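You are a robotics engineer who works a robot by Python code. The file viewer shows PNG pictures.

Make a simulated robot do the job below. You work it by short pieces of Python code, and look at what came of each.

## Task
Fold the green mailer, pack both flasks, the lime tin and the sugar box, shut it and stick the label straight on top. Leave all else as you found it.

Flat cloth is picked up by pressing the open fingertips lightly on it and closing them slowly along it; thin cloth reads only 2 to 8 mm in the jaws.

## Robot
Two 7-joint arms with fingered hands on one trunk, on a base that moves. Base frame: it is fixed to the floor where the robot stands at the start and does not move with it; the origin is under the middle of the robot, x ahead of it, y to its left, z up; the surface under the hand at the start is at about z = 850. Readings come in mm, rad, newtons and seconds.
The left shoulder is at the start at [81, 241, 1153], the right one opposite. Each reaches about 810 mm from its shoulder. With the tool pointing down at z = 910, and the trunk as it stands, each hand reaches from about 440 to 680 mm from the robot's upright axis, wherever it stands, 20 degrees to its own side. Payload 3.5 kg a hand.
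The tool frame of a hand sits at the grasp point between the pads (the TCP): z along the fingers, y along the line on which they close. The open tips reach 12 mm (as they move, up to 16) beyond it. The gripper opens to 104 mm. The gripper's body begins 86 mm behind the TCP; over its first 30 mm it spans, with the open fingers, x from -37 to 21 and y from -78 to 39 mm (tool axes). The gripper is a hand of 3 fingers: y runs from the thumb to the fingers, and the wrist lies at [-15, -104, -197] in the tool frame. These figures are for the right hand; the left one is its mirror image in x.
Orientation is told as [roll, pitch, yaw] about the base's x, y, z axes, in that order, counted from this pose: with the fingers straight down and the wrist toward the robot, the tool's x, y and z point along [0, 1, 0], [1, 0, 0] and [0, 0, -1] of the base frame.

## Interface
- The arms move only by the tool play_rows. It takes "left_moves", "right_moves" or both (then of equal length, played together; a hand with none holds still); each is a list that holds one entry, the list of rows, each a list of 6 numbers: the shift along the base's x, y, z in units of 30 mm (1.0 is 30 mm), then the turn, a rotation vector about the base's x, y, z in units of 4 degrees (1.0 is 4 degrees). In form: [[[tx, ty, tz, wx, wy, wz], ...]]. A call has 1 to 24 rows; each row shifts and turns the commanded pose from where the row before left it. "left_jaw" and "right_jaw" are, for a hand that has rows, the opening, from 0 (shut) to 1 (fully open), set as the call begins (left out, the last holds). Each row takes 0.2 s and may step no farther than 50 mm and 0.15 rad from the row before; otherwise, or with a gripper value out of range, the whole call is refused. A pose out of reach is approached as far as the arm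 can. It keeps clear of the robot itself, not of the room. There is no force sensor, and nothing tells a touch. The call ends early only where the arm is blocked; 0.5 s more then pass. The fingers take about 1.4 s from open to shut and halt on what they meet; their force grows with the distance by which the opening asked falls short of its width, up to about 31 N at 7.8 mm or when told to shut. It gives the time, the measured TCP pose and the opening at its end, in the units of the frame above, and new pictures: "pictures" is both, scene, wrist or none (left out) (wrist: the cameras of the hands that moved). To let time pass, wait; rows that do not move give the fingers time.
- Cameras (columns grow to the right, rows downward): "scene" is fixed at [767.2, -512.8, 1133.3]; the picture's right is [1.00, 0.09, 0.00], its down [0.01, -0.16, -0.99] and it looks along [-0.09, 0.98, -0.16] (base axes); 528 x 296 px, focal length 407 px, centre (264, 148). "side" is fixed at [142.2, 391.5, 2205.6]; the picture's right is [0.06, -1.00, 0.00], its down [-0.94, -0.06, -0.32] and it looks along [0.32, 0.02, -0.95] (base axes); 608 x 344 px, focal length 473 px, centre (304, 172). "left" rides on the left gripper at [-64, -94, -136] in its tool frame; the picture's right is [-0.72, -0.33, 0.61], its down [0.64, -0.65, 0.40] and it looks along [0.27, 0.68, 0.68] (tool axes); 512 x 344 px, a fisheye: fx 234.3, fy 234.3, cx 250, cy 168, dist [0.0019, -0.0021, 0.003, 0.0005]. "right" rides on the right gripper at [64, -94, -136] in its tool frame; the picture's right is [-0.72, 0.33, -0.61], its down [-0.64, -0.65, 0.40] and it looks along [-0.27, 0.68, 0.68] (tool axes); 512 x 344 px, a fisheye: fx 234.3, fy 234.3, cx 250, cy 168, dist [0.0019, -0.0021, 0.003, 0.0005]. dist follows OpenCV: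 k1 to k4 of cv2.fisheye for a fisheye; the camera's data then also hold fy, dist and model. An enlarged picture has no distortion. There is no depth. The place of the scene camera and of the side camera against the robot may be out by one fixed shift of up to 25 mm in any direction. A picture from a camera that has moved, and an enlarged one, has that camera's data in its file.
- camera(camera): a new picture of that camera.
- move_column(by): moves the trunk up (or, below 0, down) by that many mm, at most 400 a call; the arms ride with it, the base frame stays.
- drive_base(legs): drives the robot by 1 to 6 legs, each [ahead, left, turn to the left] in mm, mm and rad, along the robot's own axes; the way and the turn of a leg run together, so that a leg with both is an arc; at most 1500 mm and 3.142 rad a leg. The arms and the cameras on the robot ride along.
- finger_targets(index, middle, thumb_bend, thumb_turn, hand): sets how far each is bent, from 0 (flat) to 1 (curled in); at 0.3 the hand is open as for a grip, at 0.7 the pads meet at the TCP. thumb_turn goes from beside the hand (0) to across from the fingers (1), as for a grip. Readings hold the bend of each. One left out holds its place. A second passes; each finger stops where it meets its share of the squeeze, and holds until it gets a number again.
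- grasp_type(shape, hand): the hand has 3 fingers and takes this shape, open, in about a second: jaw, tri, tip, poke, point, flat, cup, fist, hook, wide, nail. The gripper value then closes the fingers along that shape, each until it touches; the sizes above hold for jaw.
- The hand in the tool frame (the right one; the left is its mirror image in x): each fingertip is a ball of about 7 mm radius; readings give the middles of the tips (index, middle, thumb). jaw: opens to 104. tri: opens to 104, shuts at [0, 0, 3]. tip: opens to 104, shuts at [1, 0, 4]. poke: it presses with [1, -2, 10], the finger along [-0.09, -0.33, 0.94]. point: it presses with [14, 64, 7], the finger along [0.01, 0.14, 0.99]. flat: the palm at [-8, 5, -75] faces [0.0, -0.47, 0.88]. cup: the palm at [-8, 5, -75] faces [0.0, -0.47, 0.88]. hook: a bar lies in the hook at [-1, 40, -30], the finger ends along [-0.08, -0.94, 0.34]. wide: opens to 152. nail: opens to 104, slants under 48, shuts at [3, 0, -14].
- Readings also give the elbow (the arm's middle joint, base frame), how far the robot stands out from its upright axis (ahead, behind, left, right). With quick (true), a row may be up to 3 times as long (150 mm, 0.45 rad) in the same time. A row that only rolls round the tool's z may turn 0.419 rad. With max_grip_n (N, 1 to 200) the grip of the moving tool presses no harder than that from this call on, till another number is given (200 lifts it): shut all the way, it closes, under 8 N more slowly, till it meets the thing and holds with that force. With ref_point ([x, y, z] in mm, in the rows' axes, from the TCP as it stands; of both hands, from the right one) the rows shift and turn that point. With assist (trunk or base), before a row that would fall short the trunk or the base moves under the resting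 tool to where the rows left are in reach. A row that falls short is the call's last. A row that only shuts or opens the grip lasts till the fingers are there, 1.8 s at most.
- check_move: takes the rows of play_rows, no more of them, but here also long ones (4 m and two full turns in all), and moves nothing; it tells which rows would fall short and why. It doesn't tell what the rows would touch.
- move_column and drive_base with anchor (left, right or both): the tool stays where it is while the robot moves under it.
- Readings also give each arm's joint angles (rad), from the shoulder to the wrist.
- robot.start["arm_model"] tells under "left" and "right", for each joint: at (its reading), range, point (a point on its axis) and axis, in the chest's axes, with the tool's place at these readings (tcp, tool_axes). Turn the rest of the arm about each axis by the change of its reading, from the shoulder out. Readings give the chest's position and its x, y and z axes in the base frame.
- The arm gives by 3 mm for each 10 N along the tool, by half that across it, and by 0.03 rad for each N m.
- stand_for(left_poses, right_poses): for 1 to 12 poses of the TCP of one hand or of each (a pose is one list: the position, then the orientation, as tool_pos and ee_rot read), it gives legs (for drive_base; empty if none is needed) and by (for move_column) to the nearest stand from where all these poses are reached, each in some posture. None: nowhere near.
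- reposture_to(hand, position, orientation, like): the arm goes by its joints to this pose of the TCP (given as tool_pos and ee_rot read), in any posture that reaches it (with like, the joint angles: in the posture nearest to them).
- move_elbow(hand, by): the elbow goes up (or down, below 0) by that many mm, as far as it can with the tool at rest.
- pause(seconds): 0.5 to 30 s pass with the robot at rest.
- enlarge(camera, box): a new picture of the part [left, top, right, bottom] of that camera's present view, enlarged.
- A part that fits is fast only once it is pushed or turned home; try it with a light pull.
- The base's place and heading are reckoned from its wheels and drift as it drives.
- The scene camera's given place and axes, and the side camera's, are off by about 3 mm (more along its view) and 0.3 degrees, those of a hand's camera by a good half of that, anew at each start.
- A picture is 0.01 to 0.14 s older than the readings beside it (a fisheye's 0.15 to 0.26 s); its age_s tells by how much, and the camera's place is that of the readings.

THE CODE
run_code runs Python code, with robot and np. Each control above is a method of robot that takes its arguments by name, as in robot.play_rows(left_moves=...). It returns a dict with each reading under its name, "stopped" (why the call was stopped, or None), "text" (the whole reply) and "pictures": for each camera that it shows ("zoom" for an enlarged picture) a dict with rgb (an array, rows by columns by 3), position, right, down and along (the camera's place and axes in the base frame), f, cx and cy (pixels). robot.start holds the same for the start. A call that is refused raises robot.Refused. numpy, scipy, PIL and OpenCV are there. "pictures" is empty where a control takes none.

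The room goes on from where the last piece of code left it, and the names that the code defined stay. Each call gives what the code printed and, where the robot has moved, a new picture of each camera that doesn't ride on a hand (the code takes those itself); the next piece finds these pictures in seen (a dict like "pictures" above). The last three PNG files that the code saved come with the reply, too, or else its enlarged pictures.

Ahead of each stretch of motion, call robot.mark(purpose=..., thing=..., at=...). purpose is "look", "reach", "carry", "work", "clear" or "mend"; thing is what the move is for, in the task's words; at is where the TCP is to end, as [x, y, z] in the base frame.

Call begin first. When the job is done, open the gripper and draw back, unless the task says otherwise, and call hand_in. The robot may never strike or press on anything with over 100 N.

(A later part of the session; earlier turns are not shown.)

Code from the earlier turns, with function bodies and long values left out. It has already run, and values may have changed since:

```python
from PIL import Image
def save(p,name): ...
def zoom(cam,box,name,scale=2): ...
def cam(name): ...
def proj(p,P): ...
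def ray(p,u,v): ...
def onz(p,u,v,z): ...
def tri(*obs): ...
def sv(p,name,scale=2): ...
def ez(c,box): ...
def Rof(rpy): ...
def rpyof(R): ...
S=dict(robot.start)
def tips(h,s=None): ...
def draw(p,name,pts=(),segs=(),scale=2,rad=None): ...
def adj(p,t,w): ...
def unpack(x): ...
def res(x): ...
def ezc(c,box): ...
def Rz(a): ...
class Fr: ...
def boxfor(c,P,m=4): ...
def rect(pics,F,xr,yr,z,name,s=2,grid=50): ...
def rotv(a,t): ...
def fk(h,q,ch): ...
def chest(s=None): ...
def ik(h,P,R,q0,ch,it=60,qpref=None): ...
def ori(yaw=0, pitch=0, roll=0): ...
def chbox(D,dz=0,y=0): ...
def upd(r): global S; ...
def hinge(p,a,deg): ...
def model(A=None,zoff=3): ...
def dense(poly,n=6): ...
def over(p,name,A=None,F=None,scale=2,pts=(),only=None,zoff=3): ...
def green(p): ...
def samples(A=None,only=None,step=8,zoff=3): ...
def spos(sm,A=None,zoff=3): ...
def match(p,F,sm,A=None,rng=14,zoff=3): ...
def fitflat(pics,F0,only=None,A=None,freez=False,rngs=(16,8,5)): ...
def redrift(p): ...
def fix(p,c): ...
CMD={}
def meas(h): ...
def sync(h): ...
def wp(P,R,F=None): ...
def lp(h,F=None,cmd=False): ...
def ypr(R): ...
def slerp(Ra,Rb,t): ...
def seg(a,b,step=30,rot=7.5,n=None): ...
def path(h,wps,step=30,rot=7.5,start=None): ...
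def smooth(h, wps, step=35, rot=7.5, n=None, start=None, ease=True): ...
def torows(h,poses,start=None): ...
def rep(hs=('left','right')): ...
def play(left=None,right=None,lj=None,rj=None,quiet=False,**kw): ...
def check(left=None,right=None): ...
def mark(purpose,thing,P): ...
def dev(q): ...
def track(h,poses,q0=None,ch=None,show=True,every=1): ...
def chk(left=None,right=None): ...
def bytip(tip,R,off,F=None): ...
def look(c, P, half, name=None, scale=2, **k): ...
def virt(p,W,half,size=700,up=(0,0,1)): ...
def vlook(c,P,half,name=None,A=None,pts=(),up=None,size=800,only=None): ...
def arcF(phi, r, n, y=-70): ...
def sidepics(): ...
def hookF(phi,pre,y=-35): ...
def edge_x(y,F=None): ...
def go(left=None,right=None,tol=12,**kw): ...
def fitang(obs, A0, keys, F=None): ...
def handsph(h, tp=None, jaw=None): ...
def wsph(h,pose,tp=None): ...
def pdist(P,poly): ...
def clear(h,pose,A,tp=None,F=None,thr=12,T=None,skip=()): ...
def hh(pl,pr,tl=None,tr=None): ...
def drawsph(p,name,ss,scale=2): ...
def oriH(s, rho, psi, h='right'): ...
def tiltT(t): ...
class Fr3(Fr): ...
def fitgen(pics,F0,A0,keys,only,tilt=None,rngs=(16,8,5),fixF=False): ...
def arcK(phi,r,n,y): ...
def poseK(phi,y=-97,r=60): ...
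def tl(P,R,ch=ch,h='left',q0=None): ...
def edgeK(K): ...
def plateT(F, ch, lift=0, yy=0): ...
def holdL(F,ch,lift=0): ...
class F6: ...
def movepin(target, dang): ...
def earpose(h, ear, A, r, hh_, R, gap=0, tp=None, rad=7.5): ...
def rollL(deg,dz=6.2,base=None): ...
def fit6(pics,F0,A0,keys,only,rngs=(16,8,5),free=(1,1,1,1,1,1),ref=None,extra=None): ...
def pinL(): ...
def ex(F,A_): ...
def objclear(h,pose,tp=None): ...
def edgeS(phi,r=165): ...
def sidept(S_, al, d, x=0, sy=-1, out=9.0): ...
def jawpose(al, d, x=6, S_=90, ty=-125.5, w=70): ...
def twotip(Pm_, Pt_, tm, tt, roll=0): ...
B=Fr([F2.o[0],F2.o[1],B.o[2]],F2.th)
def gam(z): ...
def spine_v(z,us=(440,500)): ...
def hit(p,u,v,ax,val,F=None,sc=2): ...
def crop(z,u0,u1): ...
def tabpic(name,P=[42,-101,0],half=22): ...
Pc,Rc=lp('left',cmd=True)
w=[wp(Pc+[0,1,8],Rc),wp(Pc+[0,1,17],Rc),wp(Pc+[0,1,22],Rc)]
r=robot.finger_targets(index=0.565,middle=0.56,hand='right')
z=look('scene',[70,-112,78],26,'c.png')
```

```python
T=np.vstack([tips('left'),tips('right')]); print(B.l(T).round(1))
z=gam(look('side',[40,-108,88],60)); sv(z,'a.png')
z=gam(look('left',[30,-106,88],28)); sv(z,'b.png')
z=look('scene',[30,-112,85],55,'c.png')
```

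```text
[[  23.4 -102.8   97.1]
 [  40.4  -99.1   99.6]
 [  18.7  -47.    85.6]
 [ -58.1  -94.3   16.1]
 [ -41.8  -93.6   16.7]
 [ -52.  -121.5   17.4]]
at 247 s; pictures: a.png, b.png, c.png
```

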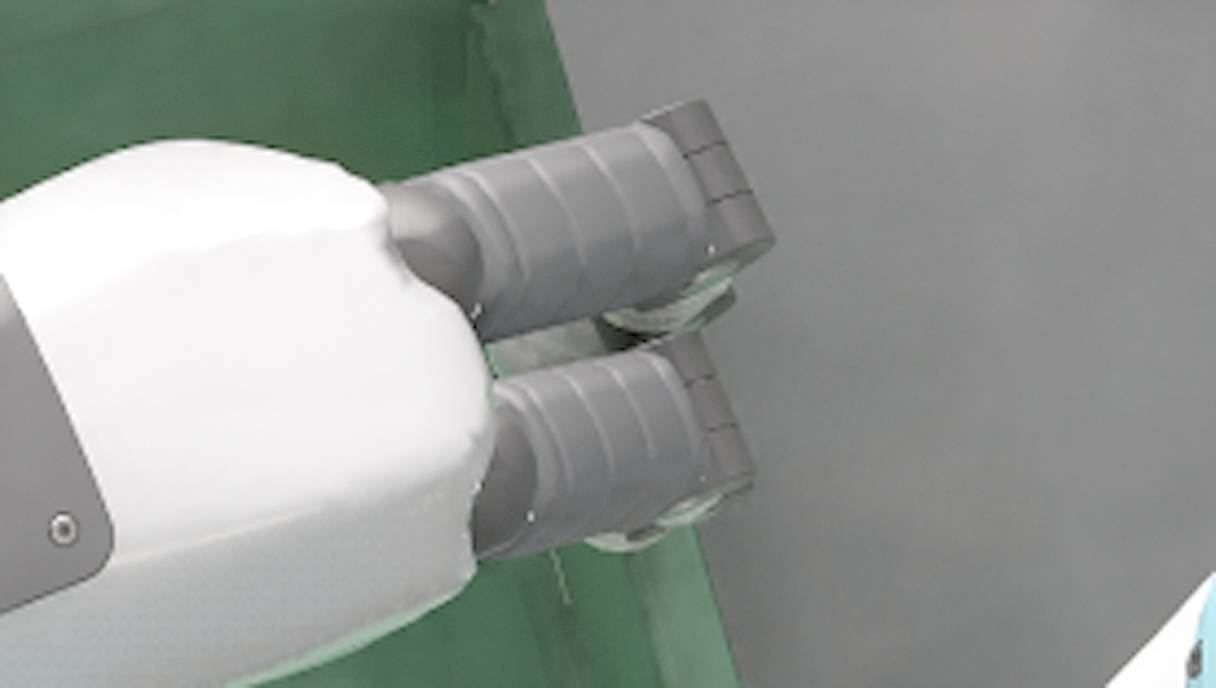

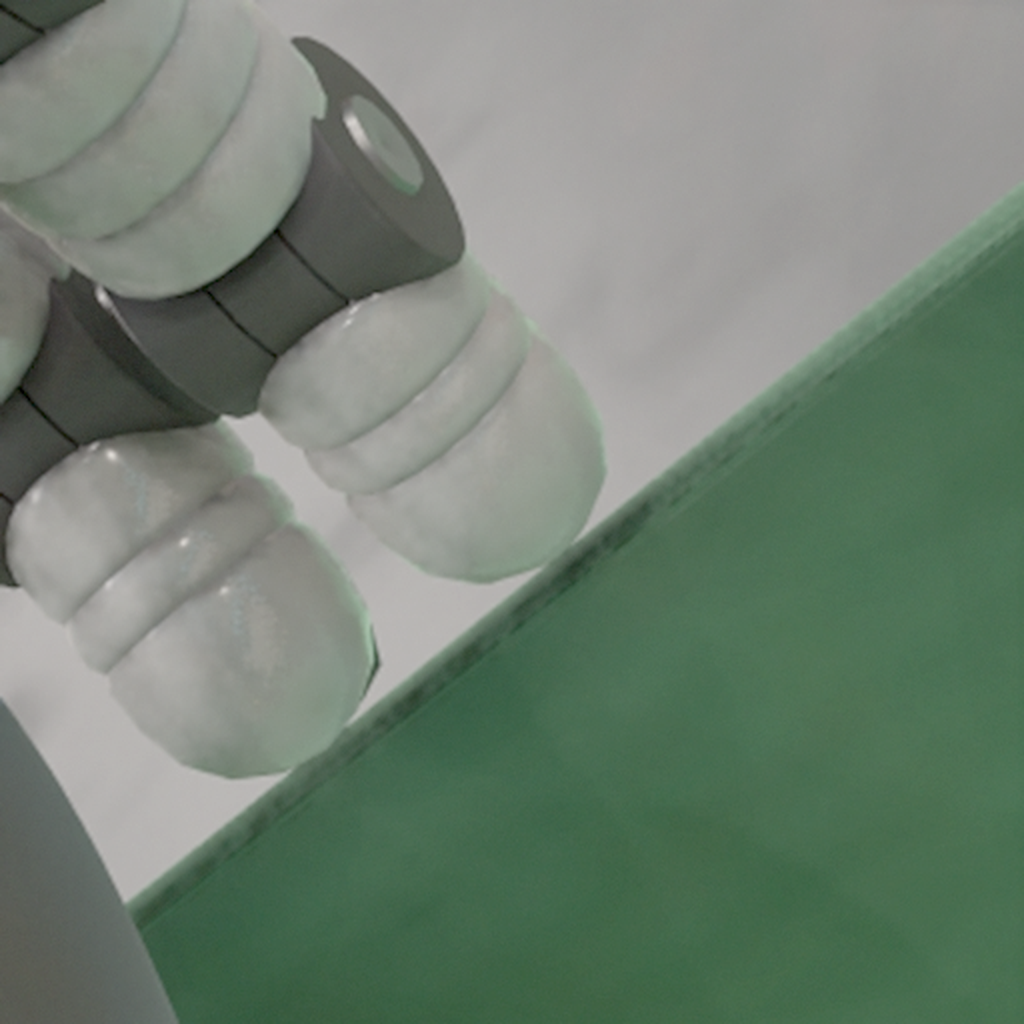

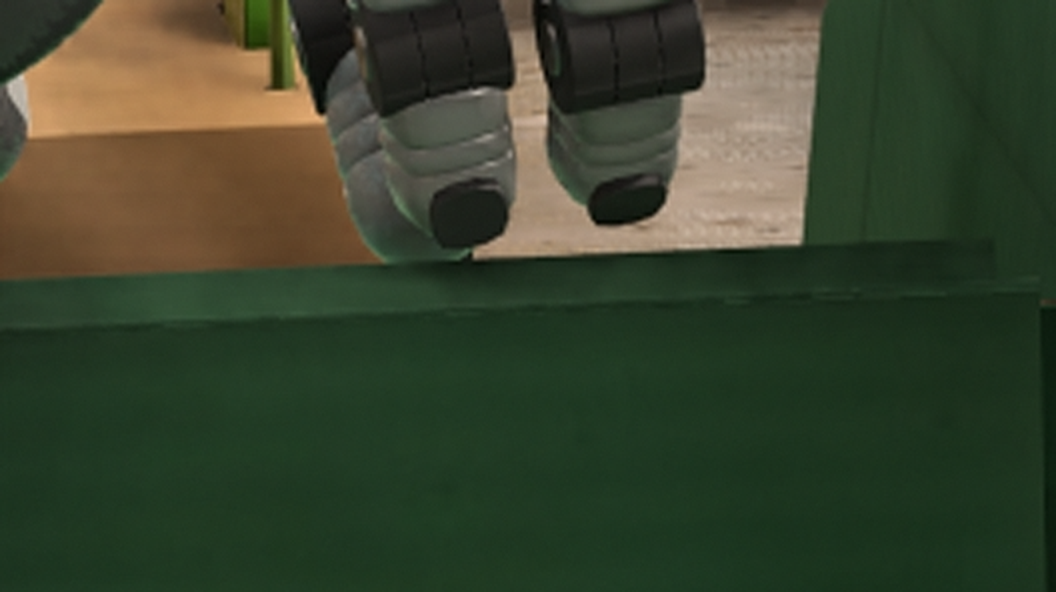

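```python
Pc,Rc=lp('left',cmd=True)
w=[wp(Pc+[0,-2,-5],Rc),wp(Pc+[0,-1.5,-11],Rc),wp(Pc+[0,-0.5,-16],Rc)]
mark('work','top of the right inner wall of the mailer',w[-1][0])
r=go(left=w,tol=22)
print(B.l(tips('left')).round(1)); print(S['left_fingertips']); print(B.l(tips('right')).round(1))
z=look('scene',[70,-112,78],26,'a.png')
z=gam(look('right',[-77,-112,80],22)); sv(z,'b.png')
zt=tabpic('c.png')
```

```text
left pos [ 24.9 -75.5  88.5] ypr [-77.5  15.2   6.6] meas-cmd [ 3.1 -0.   8.4] 1.4 w 41.7 q [ 1.19  0.39 -1.3   1.49  1.75 -0.89 -0.98] elb [-246.  224.  256.]
[[  24.9 -106.4   91. ]
 [  40.3 -100.    94.5]
 [  20.1  -49.1   78.2]]
[[-6.4, 30.0, 4.8], [10.3, 27.6, 2.5], [-0.2, -28.6, 3.0]]
[[ -58.4  -92.9   15.9]
 [ -42.1  -92.3   16.5]
 [ -52.4 -120.1   17.2]]
at 248 s; pictures: scene, side, a.png, b.png, c.png
```

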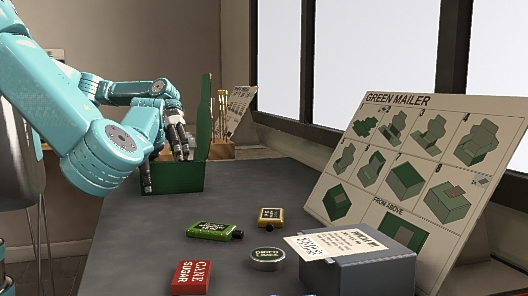

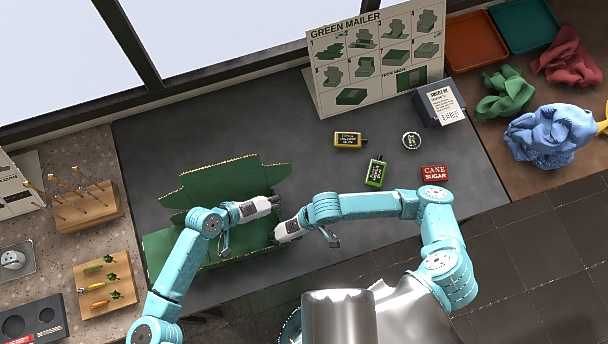

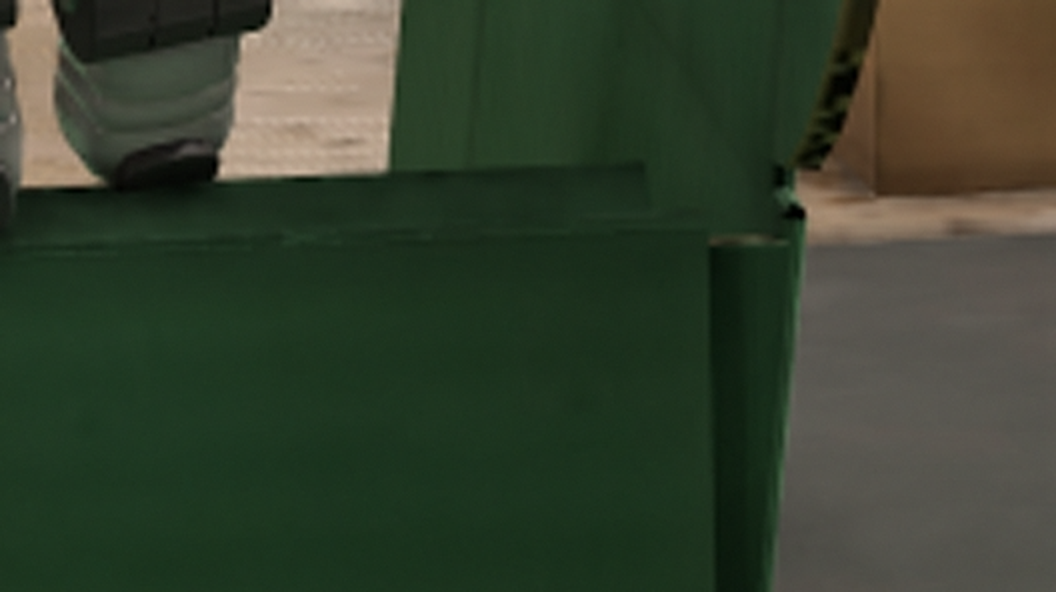

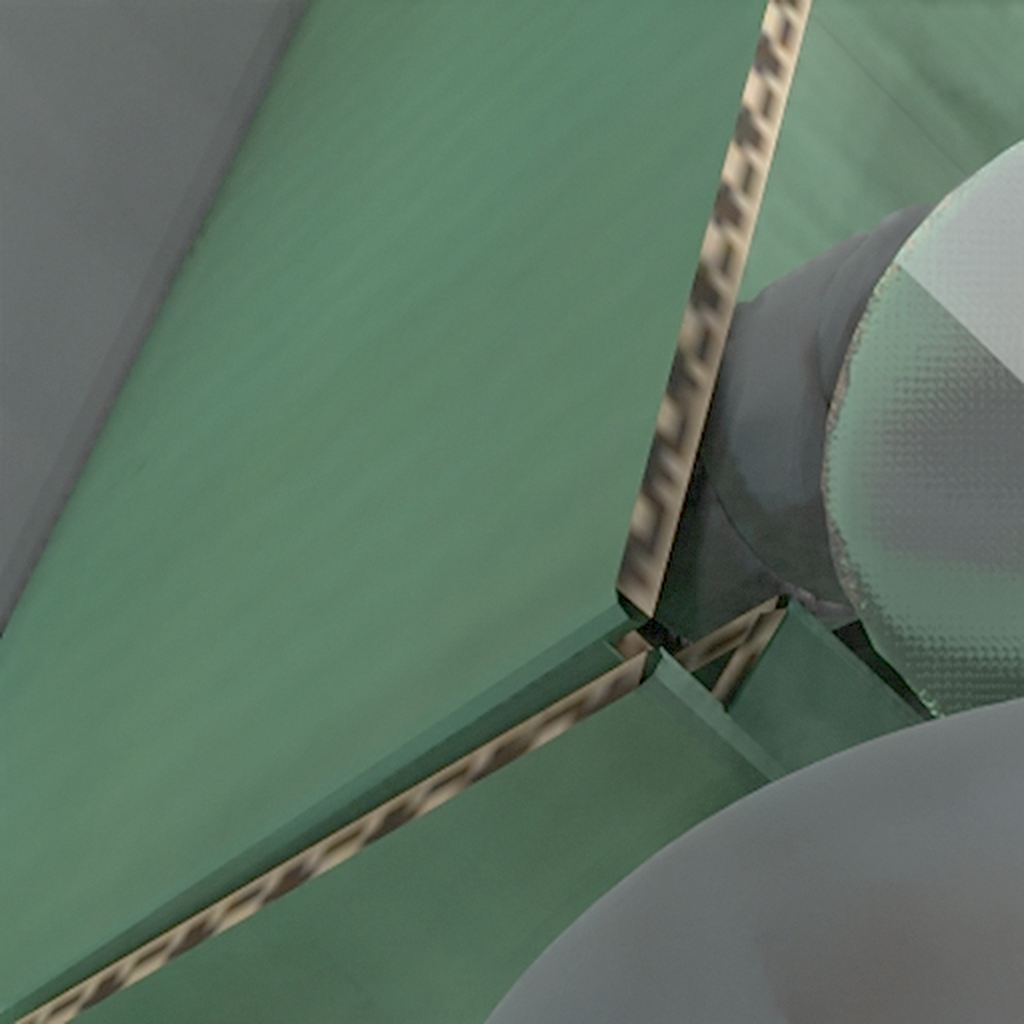

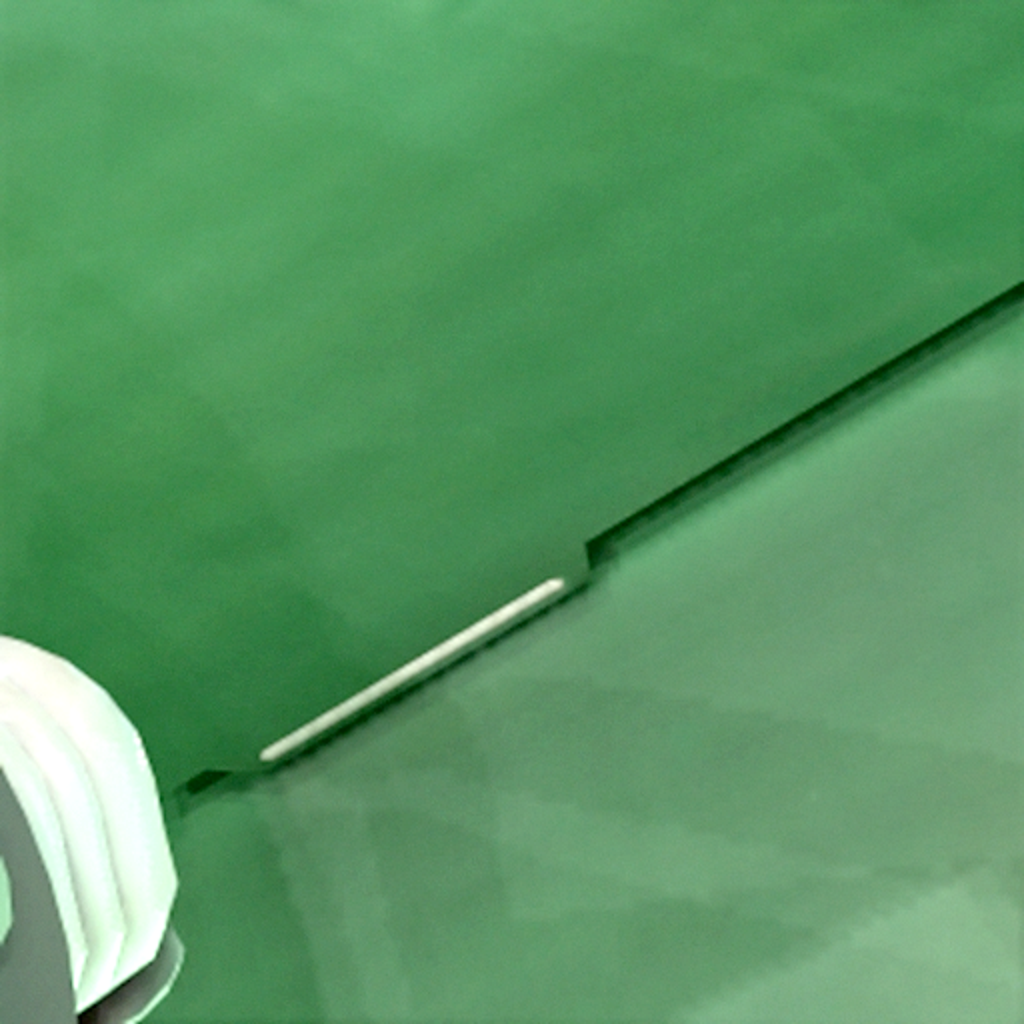

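```python
mark('work','right inner wall of the mailer',CMD['right'][0])
r=go(right=[CMD['right']]*4,rj=0.0,max_grip_n=200)
print(r['text'][:200], S['right_shape'], S['right_bend'])
rep(); print(B.l(tips('left')).round(1)); print(S['right_fingertips']); print(B.l(tips('right')).round(1))
z=look('scene',[70,-112,78],26,'a.png')
z=gam(look('right',[-77,-112,80],22)); sv(z,'b.png')
zt=tabpic('c.png')
```

```text
right pos [ -53.6 -118.5   18.7] ypr [90.2  0.5  0.1] meas-cmd [ 0.7  1.3 -1.7] 0.5 w 13.1 q [ 0.62  0.62 -0.95  2.07  0.87 -1.16 -0.12] elb [ -86. -497.  169.]
t: 250.2
left_tool_pos: [471.4, 512.1, 938.3]
left_ee_rot: [0.116, -0.264, -1.089]
left_width: 41.1
left_shape: wide
left_bend: [0.52, 0.55, 0.56, 1.0]
left_fingertips: [[-6.4, 30.0, 4.8], [10.6, 27.1 jaw [0.62, 0.61, 0.71, 1.0]
left pos [ 25.1 -73.6  89.3] ypr [-77.5  15.2   6.4] meas-cmd [3.2 1.8 9.2] 1.3 w 41.1 q [ 1.19  0.39 -1.3   1.49  1.75 -0.89 -0.98] elb [-246.  224.  256.]
right pos [ -53.6 -118.5   18.7] ypr [90.2  0.5  0.1] meas-cmd [ 0.7  1.3 -1.7] 0.5 w 13.1 q [ 0.62  0.62 -0.95  2.07  0.87 -1.16 -0.12] elb [ -86. -497.  169.]
[[  25.1 -104.6   91.8]
 [  40.9  -98.    93.7]
 [  20.2  -47.3   78.9]]
[[5.1, 18.6, 2.9], [-11.4, 19.6, 3.1], [0.0, 0.8, 2.2]]
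[[ -58.8  -99.9   16. ]
 [ -42.3  -98.9   15.8]
 [ -53.6 -117.7   16.5]]
at 250 s; pictures: scene, side, a.png, b.png, c.png
```

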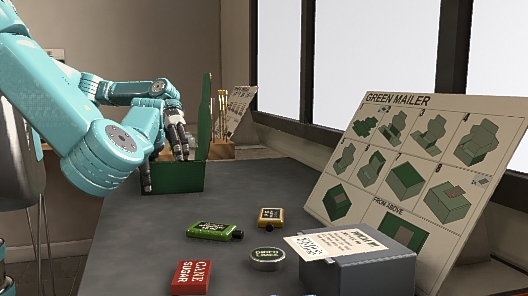

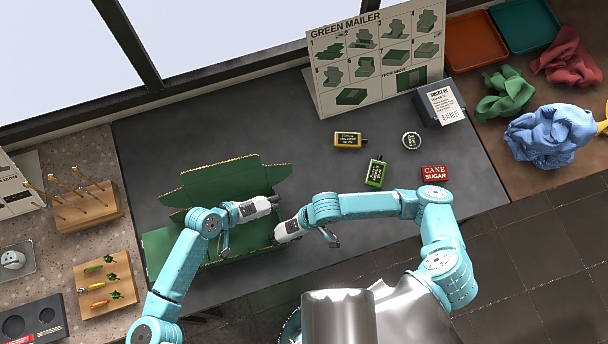

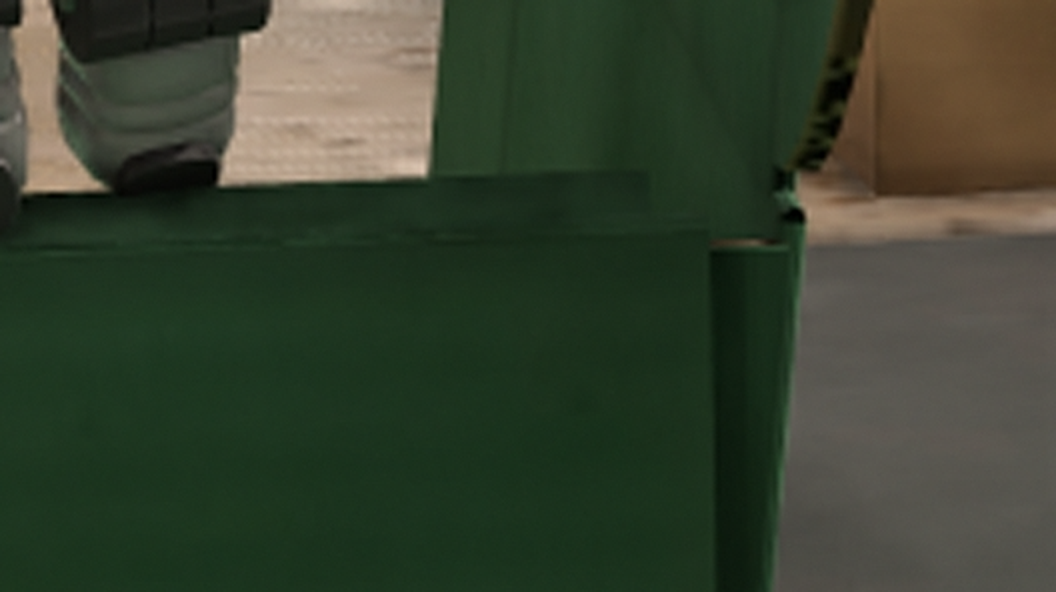

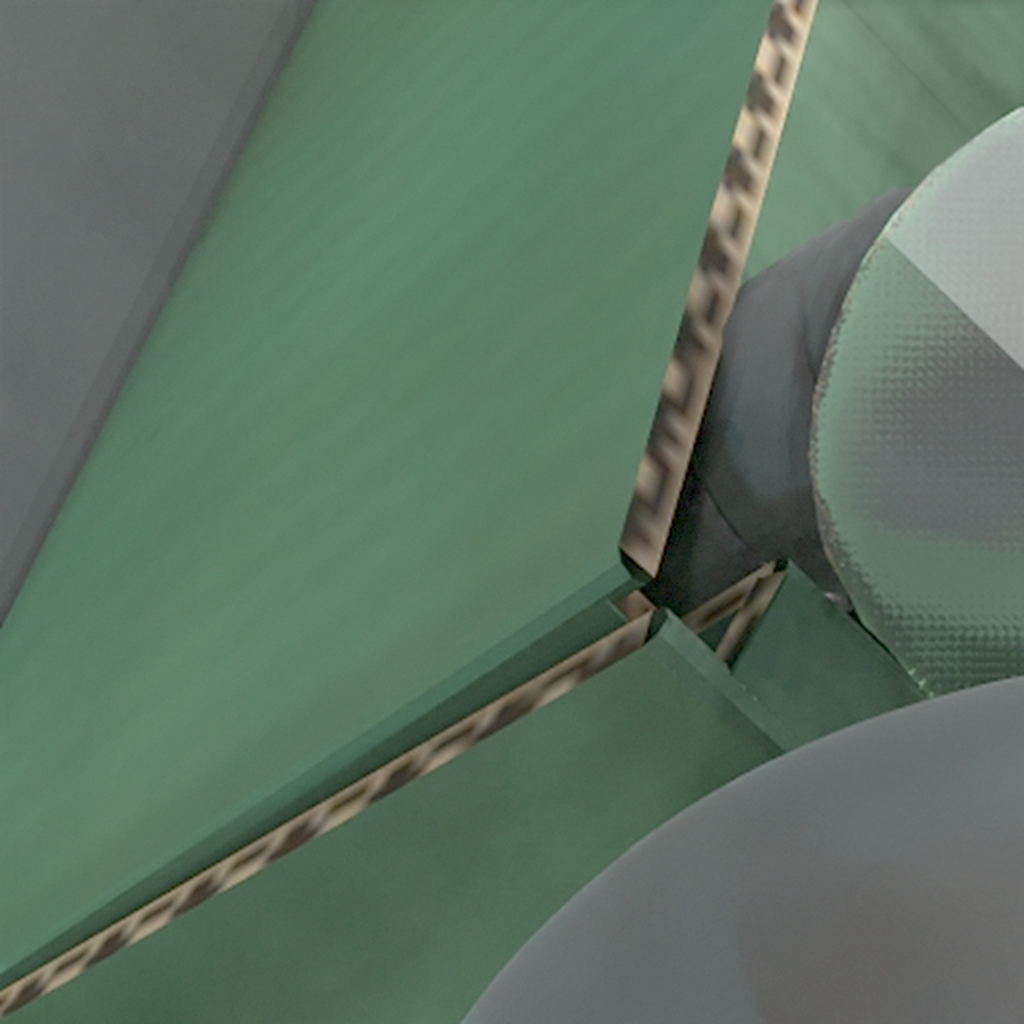

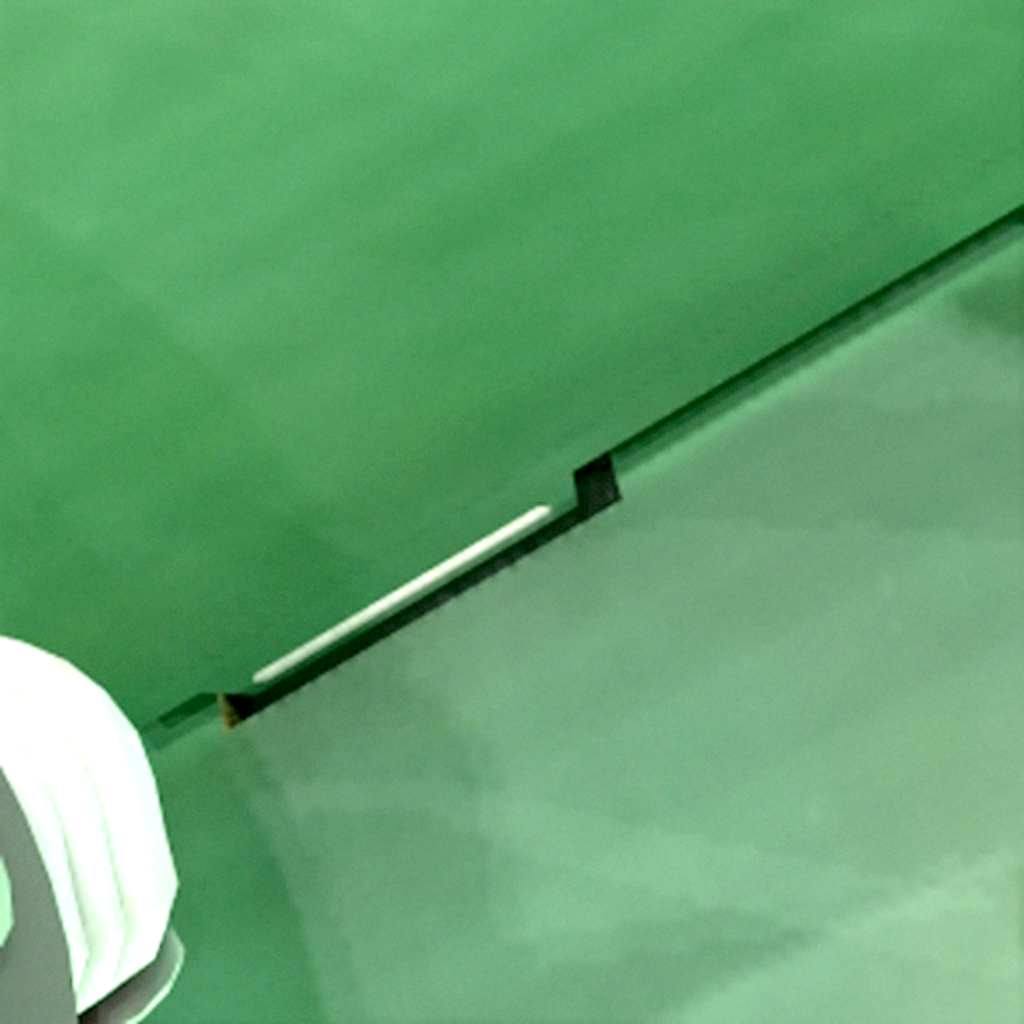

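```python
r=go(right=[CMD['right']],rj=0.0,max_grip_n=3.5)
Pc,Rc=lp('left',cmd=True)
w=[wp(Pc+[0,0.3,-4],Rc),wp(Pc+[0,1,-8.5],Rc),wp(Pc+[0,1,-8.5],Rc)]
mark('work','top of the right inner wall of the mailer',w[-1][0])
r=go(left=w,tol=24)
print(B.l(tips('left')).round(1)); print(S['left_fingertips']); print(S['right_fingertips'])
z=look('scene',[70,-112,78],26,'a.png')
z=gam(look('right',[-77,-112,80],22)); sv(z,'b.png')
zt=tabpic('c.png')
```

```text
right pos [ -53.  -118.1   19.5] ypr [90.2  0.6 -0.1] meas-cmd [ 1.2  1.8 -0.9] 0.4 w 13.0 q [ 0.63  0.62 -0.95  2.08  0.87 -1.16 -0.11] elb [ -86. -497.  169.]
left pos [ 24.2 -75.5  87.8] ypr [-77.3  16.3   6.8] meas-cmd [ 2.4 -1.  16.2] 2.4 w 41.8 q [ 1.17  0.4  -1.29  1.48  1.76 -0.88 -1.01] elb [-253.  220.  252.]
[[  25.2 -107.1   92. ]
 [  41.2 -101.1   93.1]
 [  19.4  -49.3   77. ]]
[[-5.4, 31.2, 4.0], [11.5, 28.7, 4.2], [-0.2, -28.6, 3.0]]
[[5.9, 21.5, 4.2], [-10.8, 22.3, 3.6], [-0.9, 0.2, 2.0]]
at 252 s; pictures: scene, side, a.png, b.png, c.png
```

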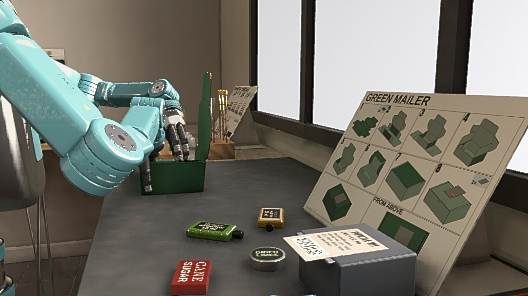

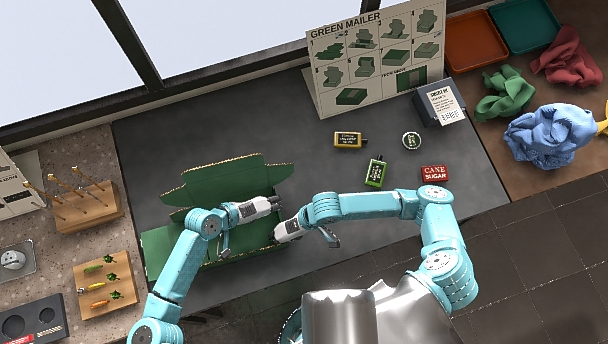

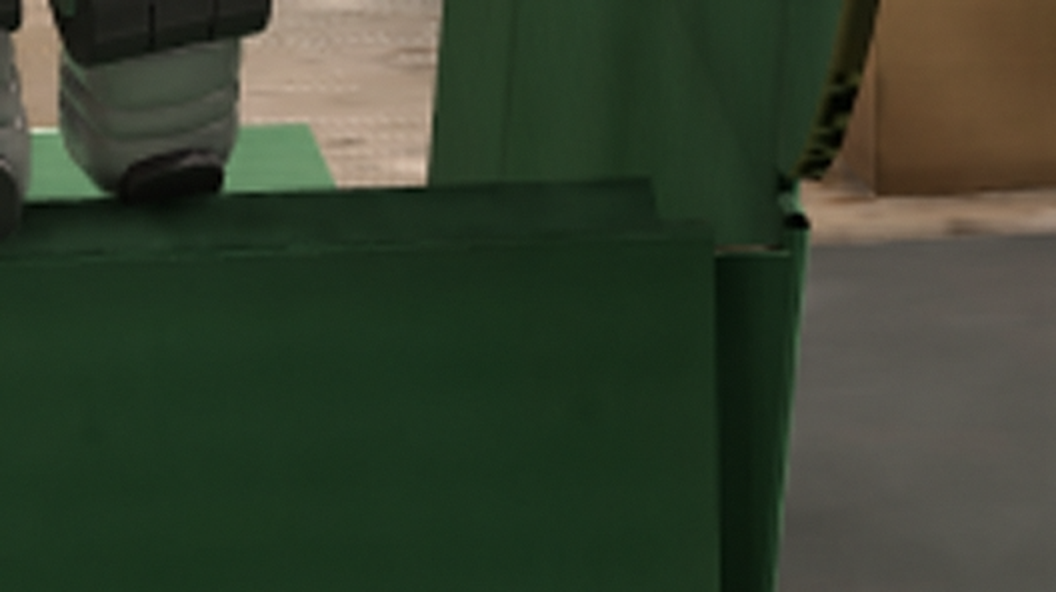

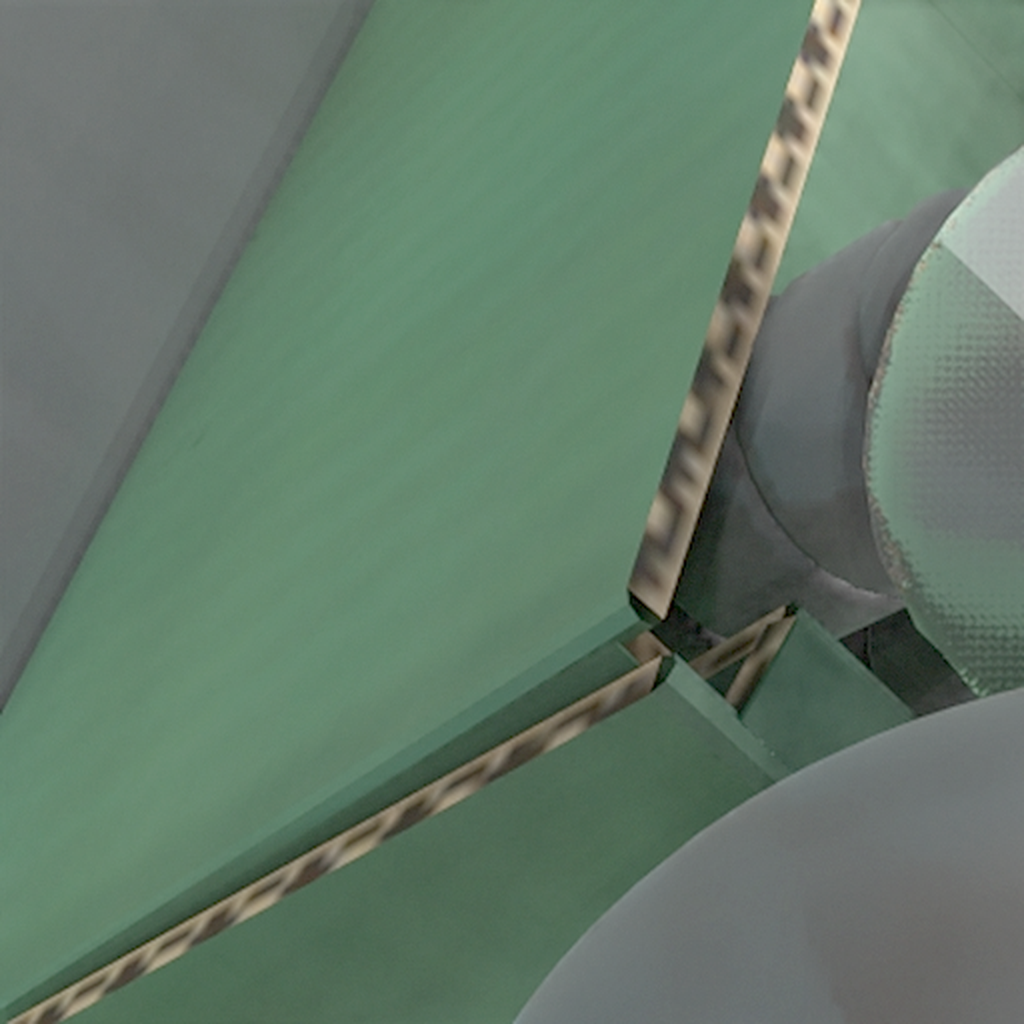

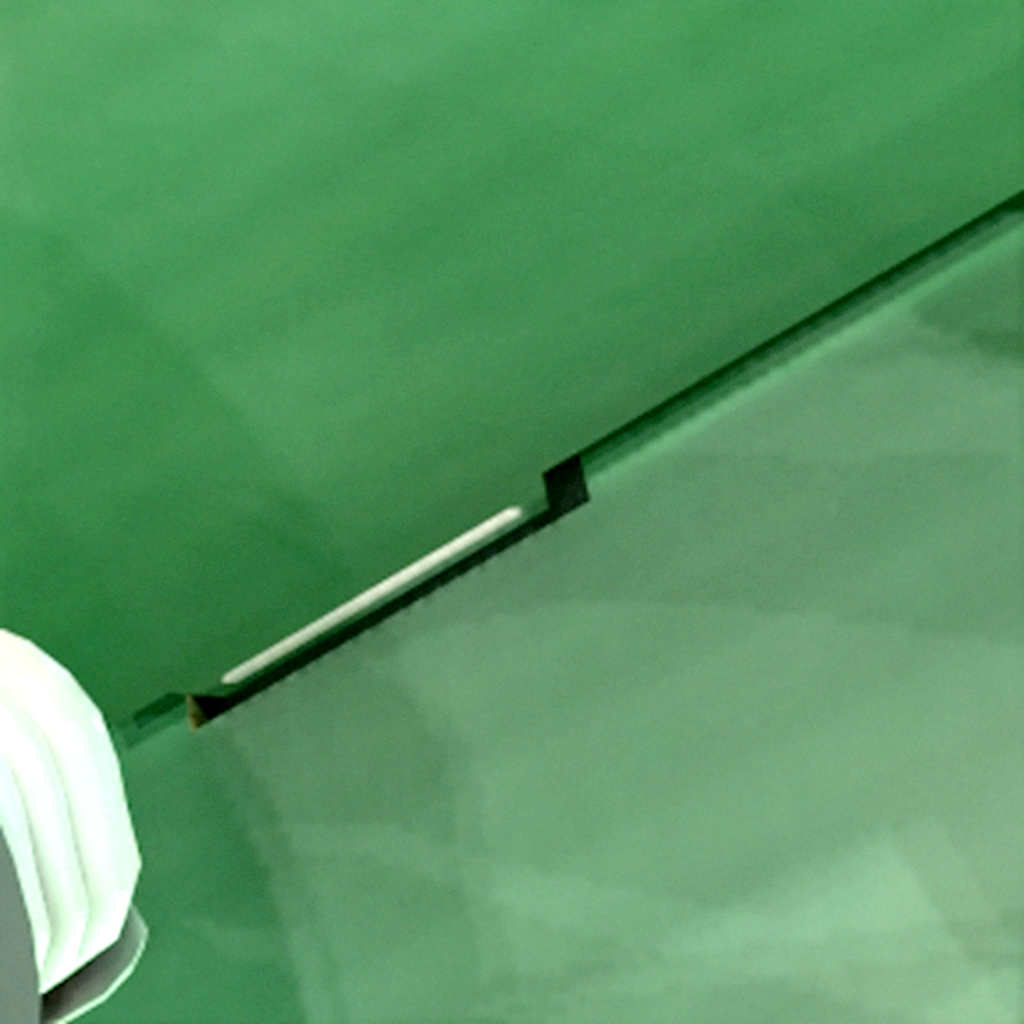

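```python
Pc,Rc=lp('left',cmd=True); print(Pc)
w=[wp(Pc+[0,-1,10],Rc),wp(Pc+[0,-1,20],Rc),wp(Pc+[0,2,23],Rc),wp(Pc+[0,2,20],Rc)]
mark('work','top of the right inner wall of the mailer',w[-1][0])
r=go(left=w,tol=24)
print(B.l(tips('left')).round(1)); print(S['left_fingertips']); print(S['right_fingertips'])
z=gam(look('scene',[35,-108,88],26)); sv(z,'a.png')
z=gam(look('left',[30,-106,88],28)); sv(z,'b.png')
z=gam(look('side',[40,-108,88],60)); sv(z,'c.png')
```

```text
[ 21.837 -74.479  71.621]
left pos [ 22.2 -70.9  92.1] ypr [-77.7  14.1   6.2] meas-cmd [0.4 1.6 0.5] 0.3 w 40.1 q [ 1.2   0.4  -1.3   1.51  1.74 -0.91 -0.96] elb [-250.  226.  262.]
[[ 21.4 -97.6  93.7]
 [ 38.3 -96.5  96.7]
 [ 17.3 -44.3  82.3]]
[[-6.3, 25.7, 4.1], [10.7, 28.4, 3.5], [-0.2, -28.6, 3.0]]
[[5.9, 21.5, 4.2], [-10.8, 22.3, 3.6], [0.2, -1.5, 1.5]]
at 253 s; pictures: scene, side, a.png, b.png, c.png
```

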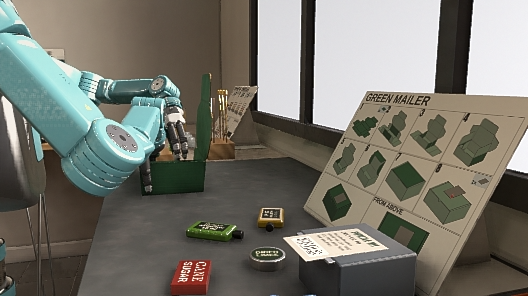

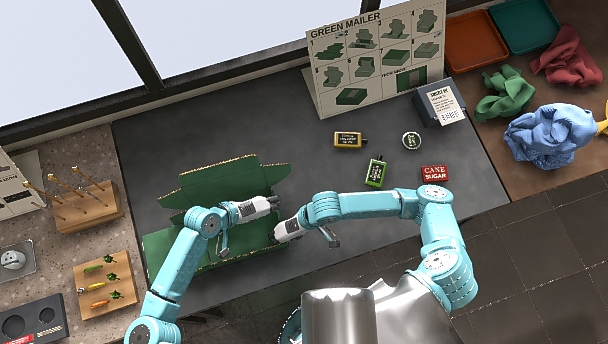

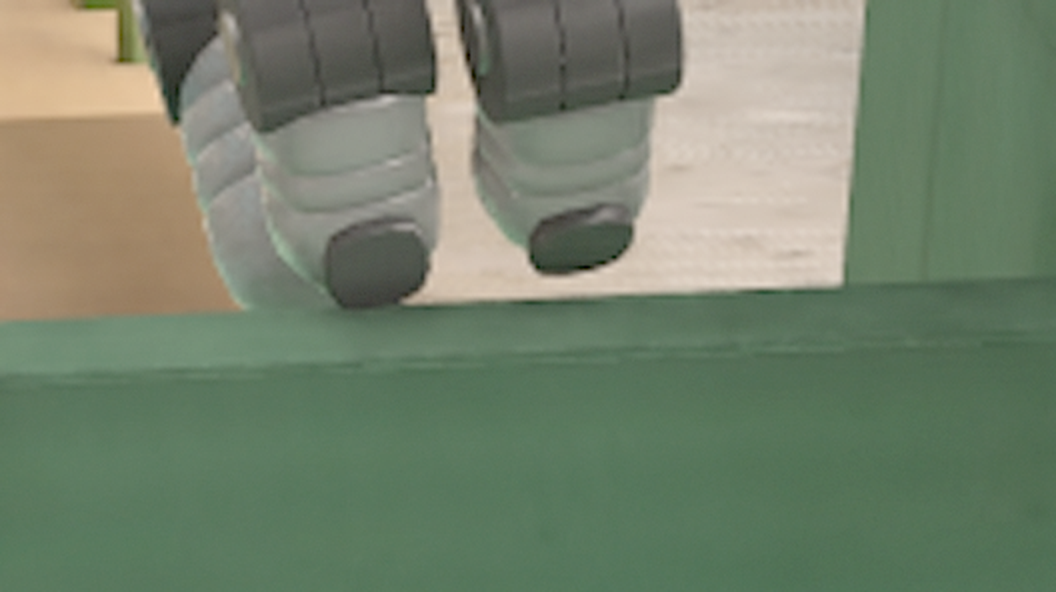

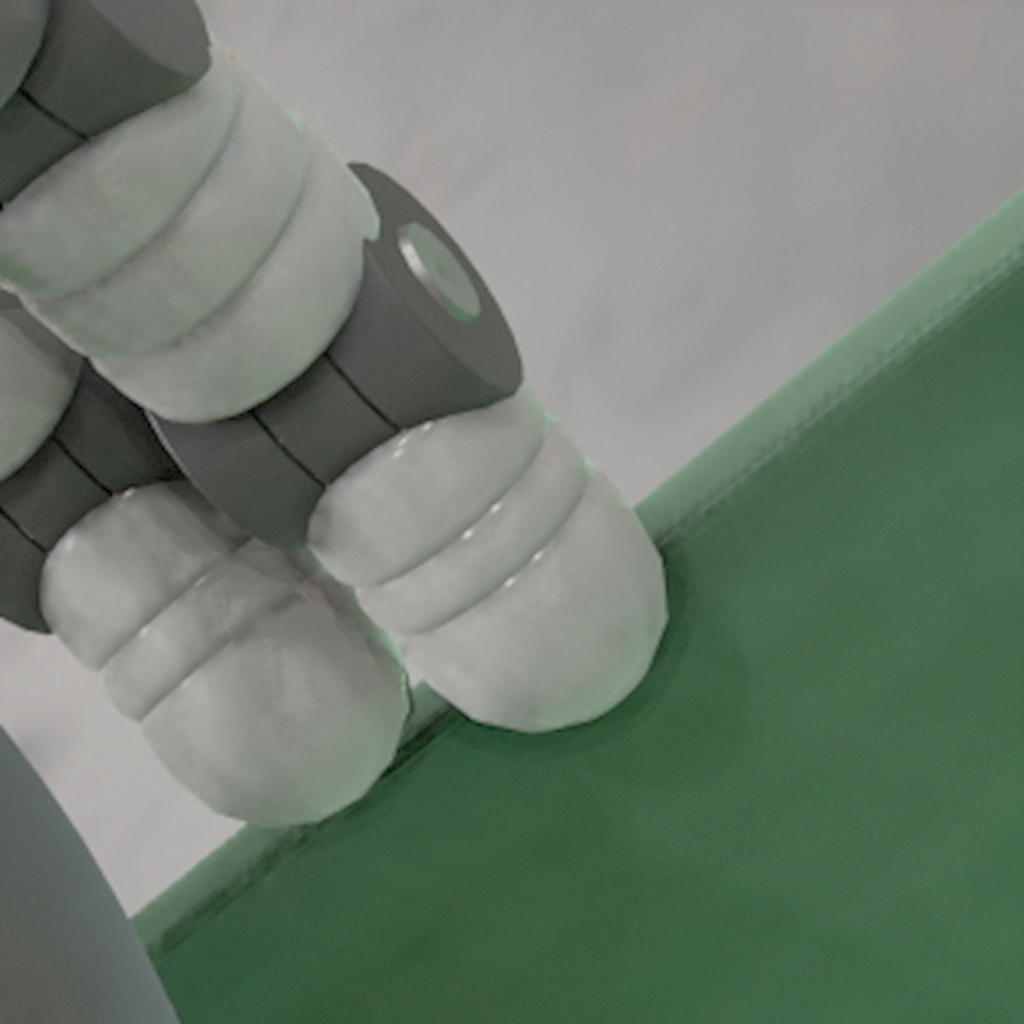

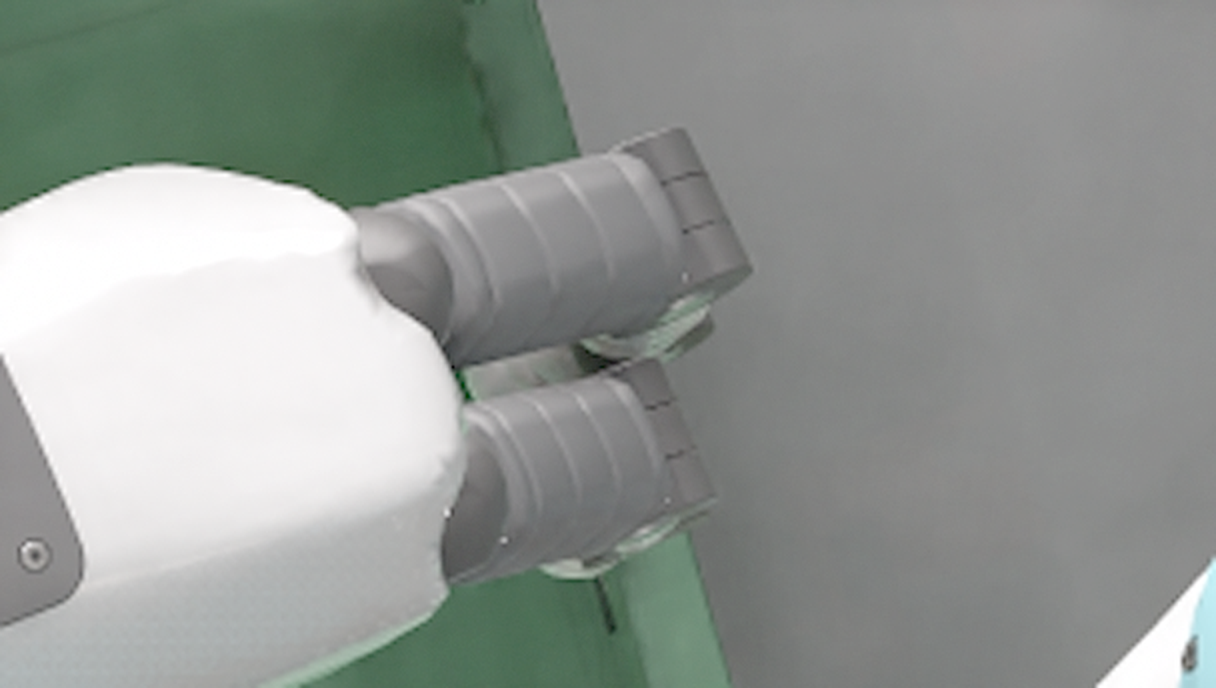

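```python
Pc,Rc=lp('left',cmd=True); print(Pc)
w=[wp(Pc+[0,-1,2],Rc),wp(Pc+[0,-1.5,1],Rc),wp(Pc+[0,-1.5,-3.5],Rc)]
mark('work','top of the right inner wall of the mailer',w[-1][0])
r=go(left=w,tol=24)
print(B.l(tips('left')).round(1)); print(S['left_fingertips']); print(S['right_fingertips'])
z=gam(look('scene',[35,-108,88],26)); sv(z,'a.png')
z=gam(look('left',[30,-106,88],28)); sv(z,'b.png')
z=gam(look('side',[40,-108,88],60)); sv(z,'c.png')
```

```text
[ 21.837 -72.479  91.621]
left pos [ 23.4 -74.2  90.4] ypr [-77.7  14.2   6.2] meas-cmd [ 1.6 -0.2  2.3] 0.4 w 41.5 q [ 1.19  0.39 -1.3   1.5   1.74 -0.9  -0.96] elb [-248.  223.  258.]
[[  22.7 -104.5   92.4]
 [  39.5  -99.8   95.1]
 [  18.6  -47.6   80.5]]
[[-6.9, 29.2, 4.6], [10.7, 28.4, 3.5], [-0.2, -28.6, 3.0]]
[[5.9, 21.5, 4.2], [-10.8, 22.3, 3.6], [0.2, -1.5, 1.5]]
at 254 s; pictures: scene, side, a.png, b.png, c.png
```

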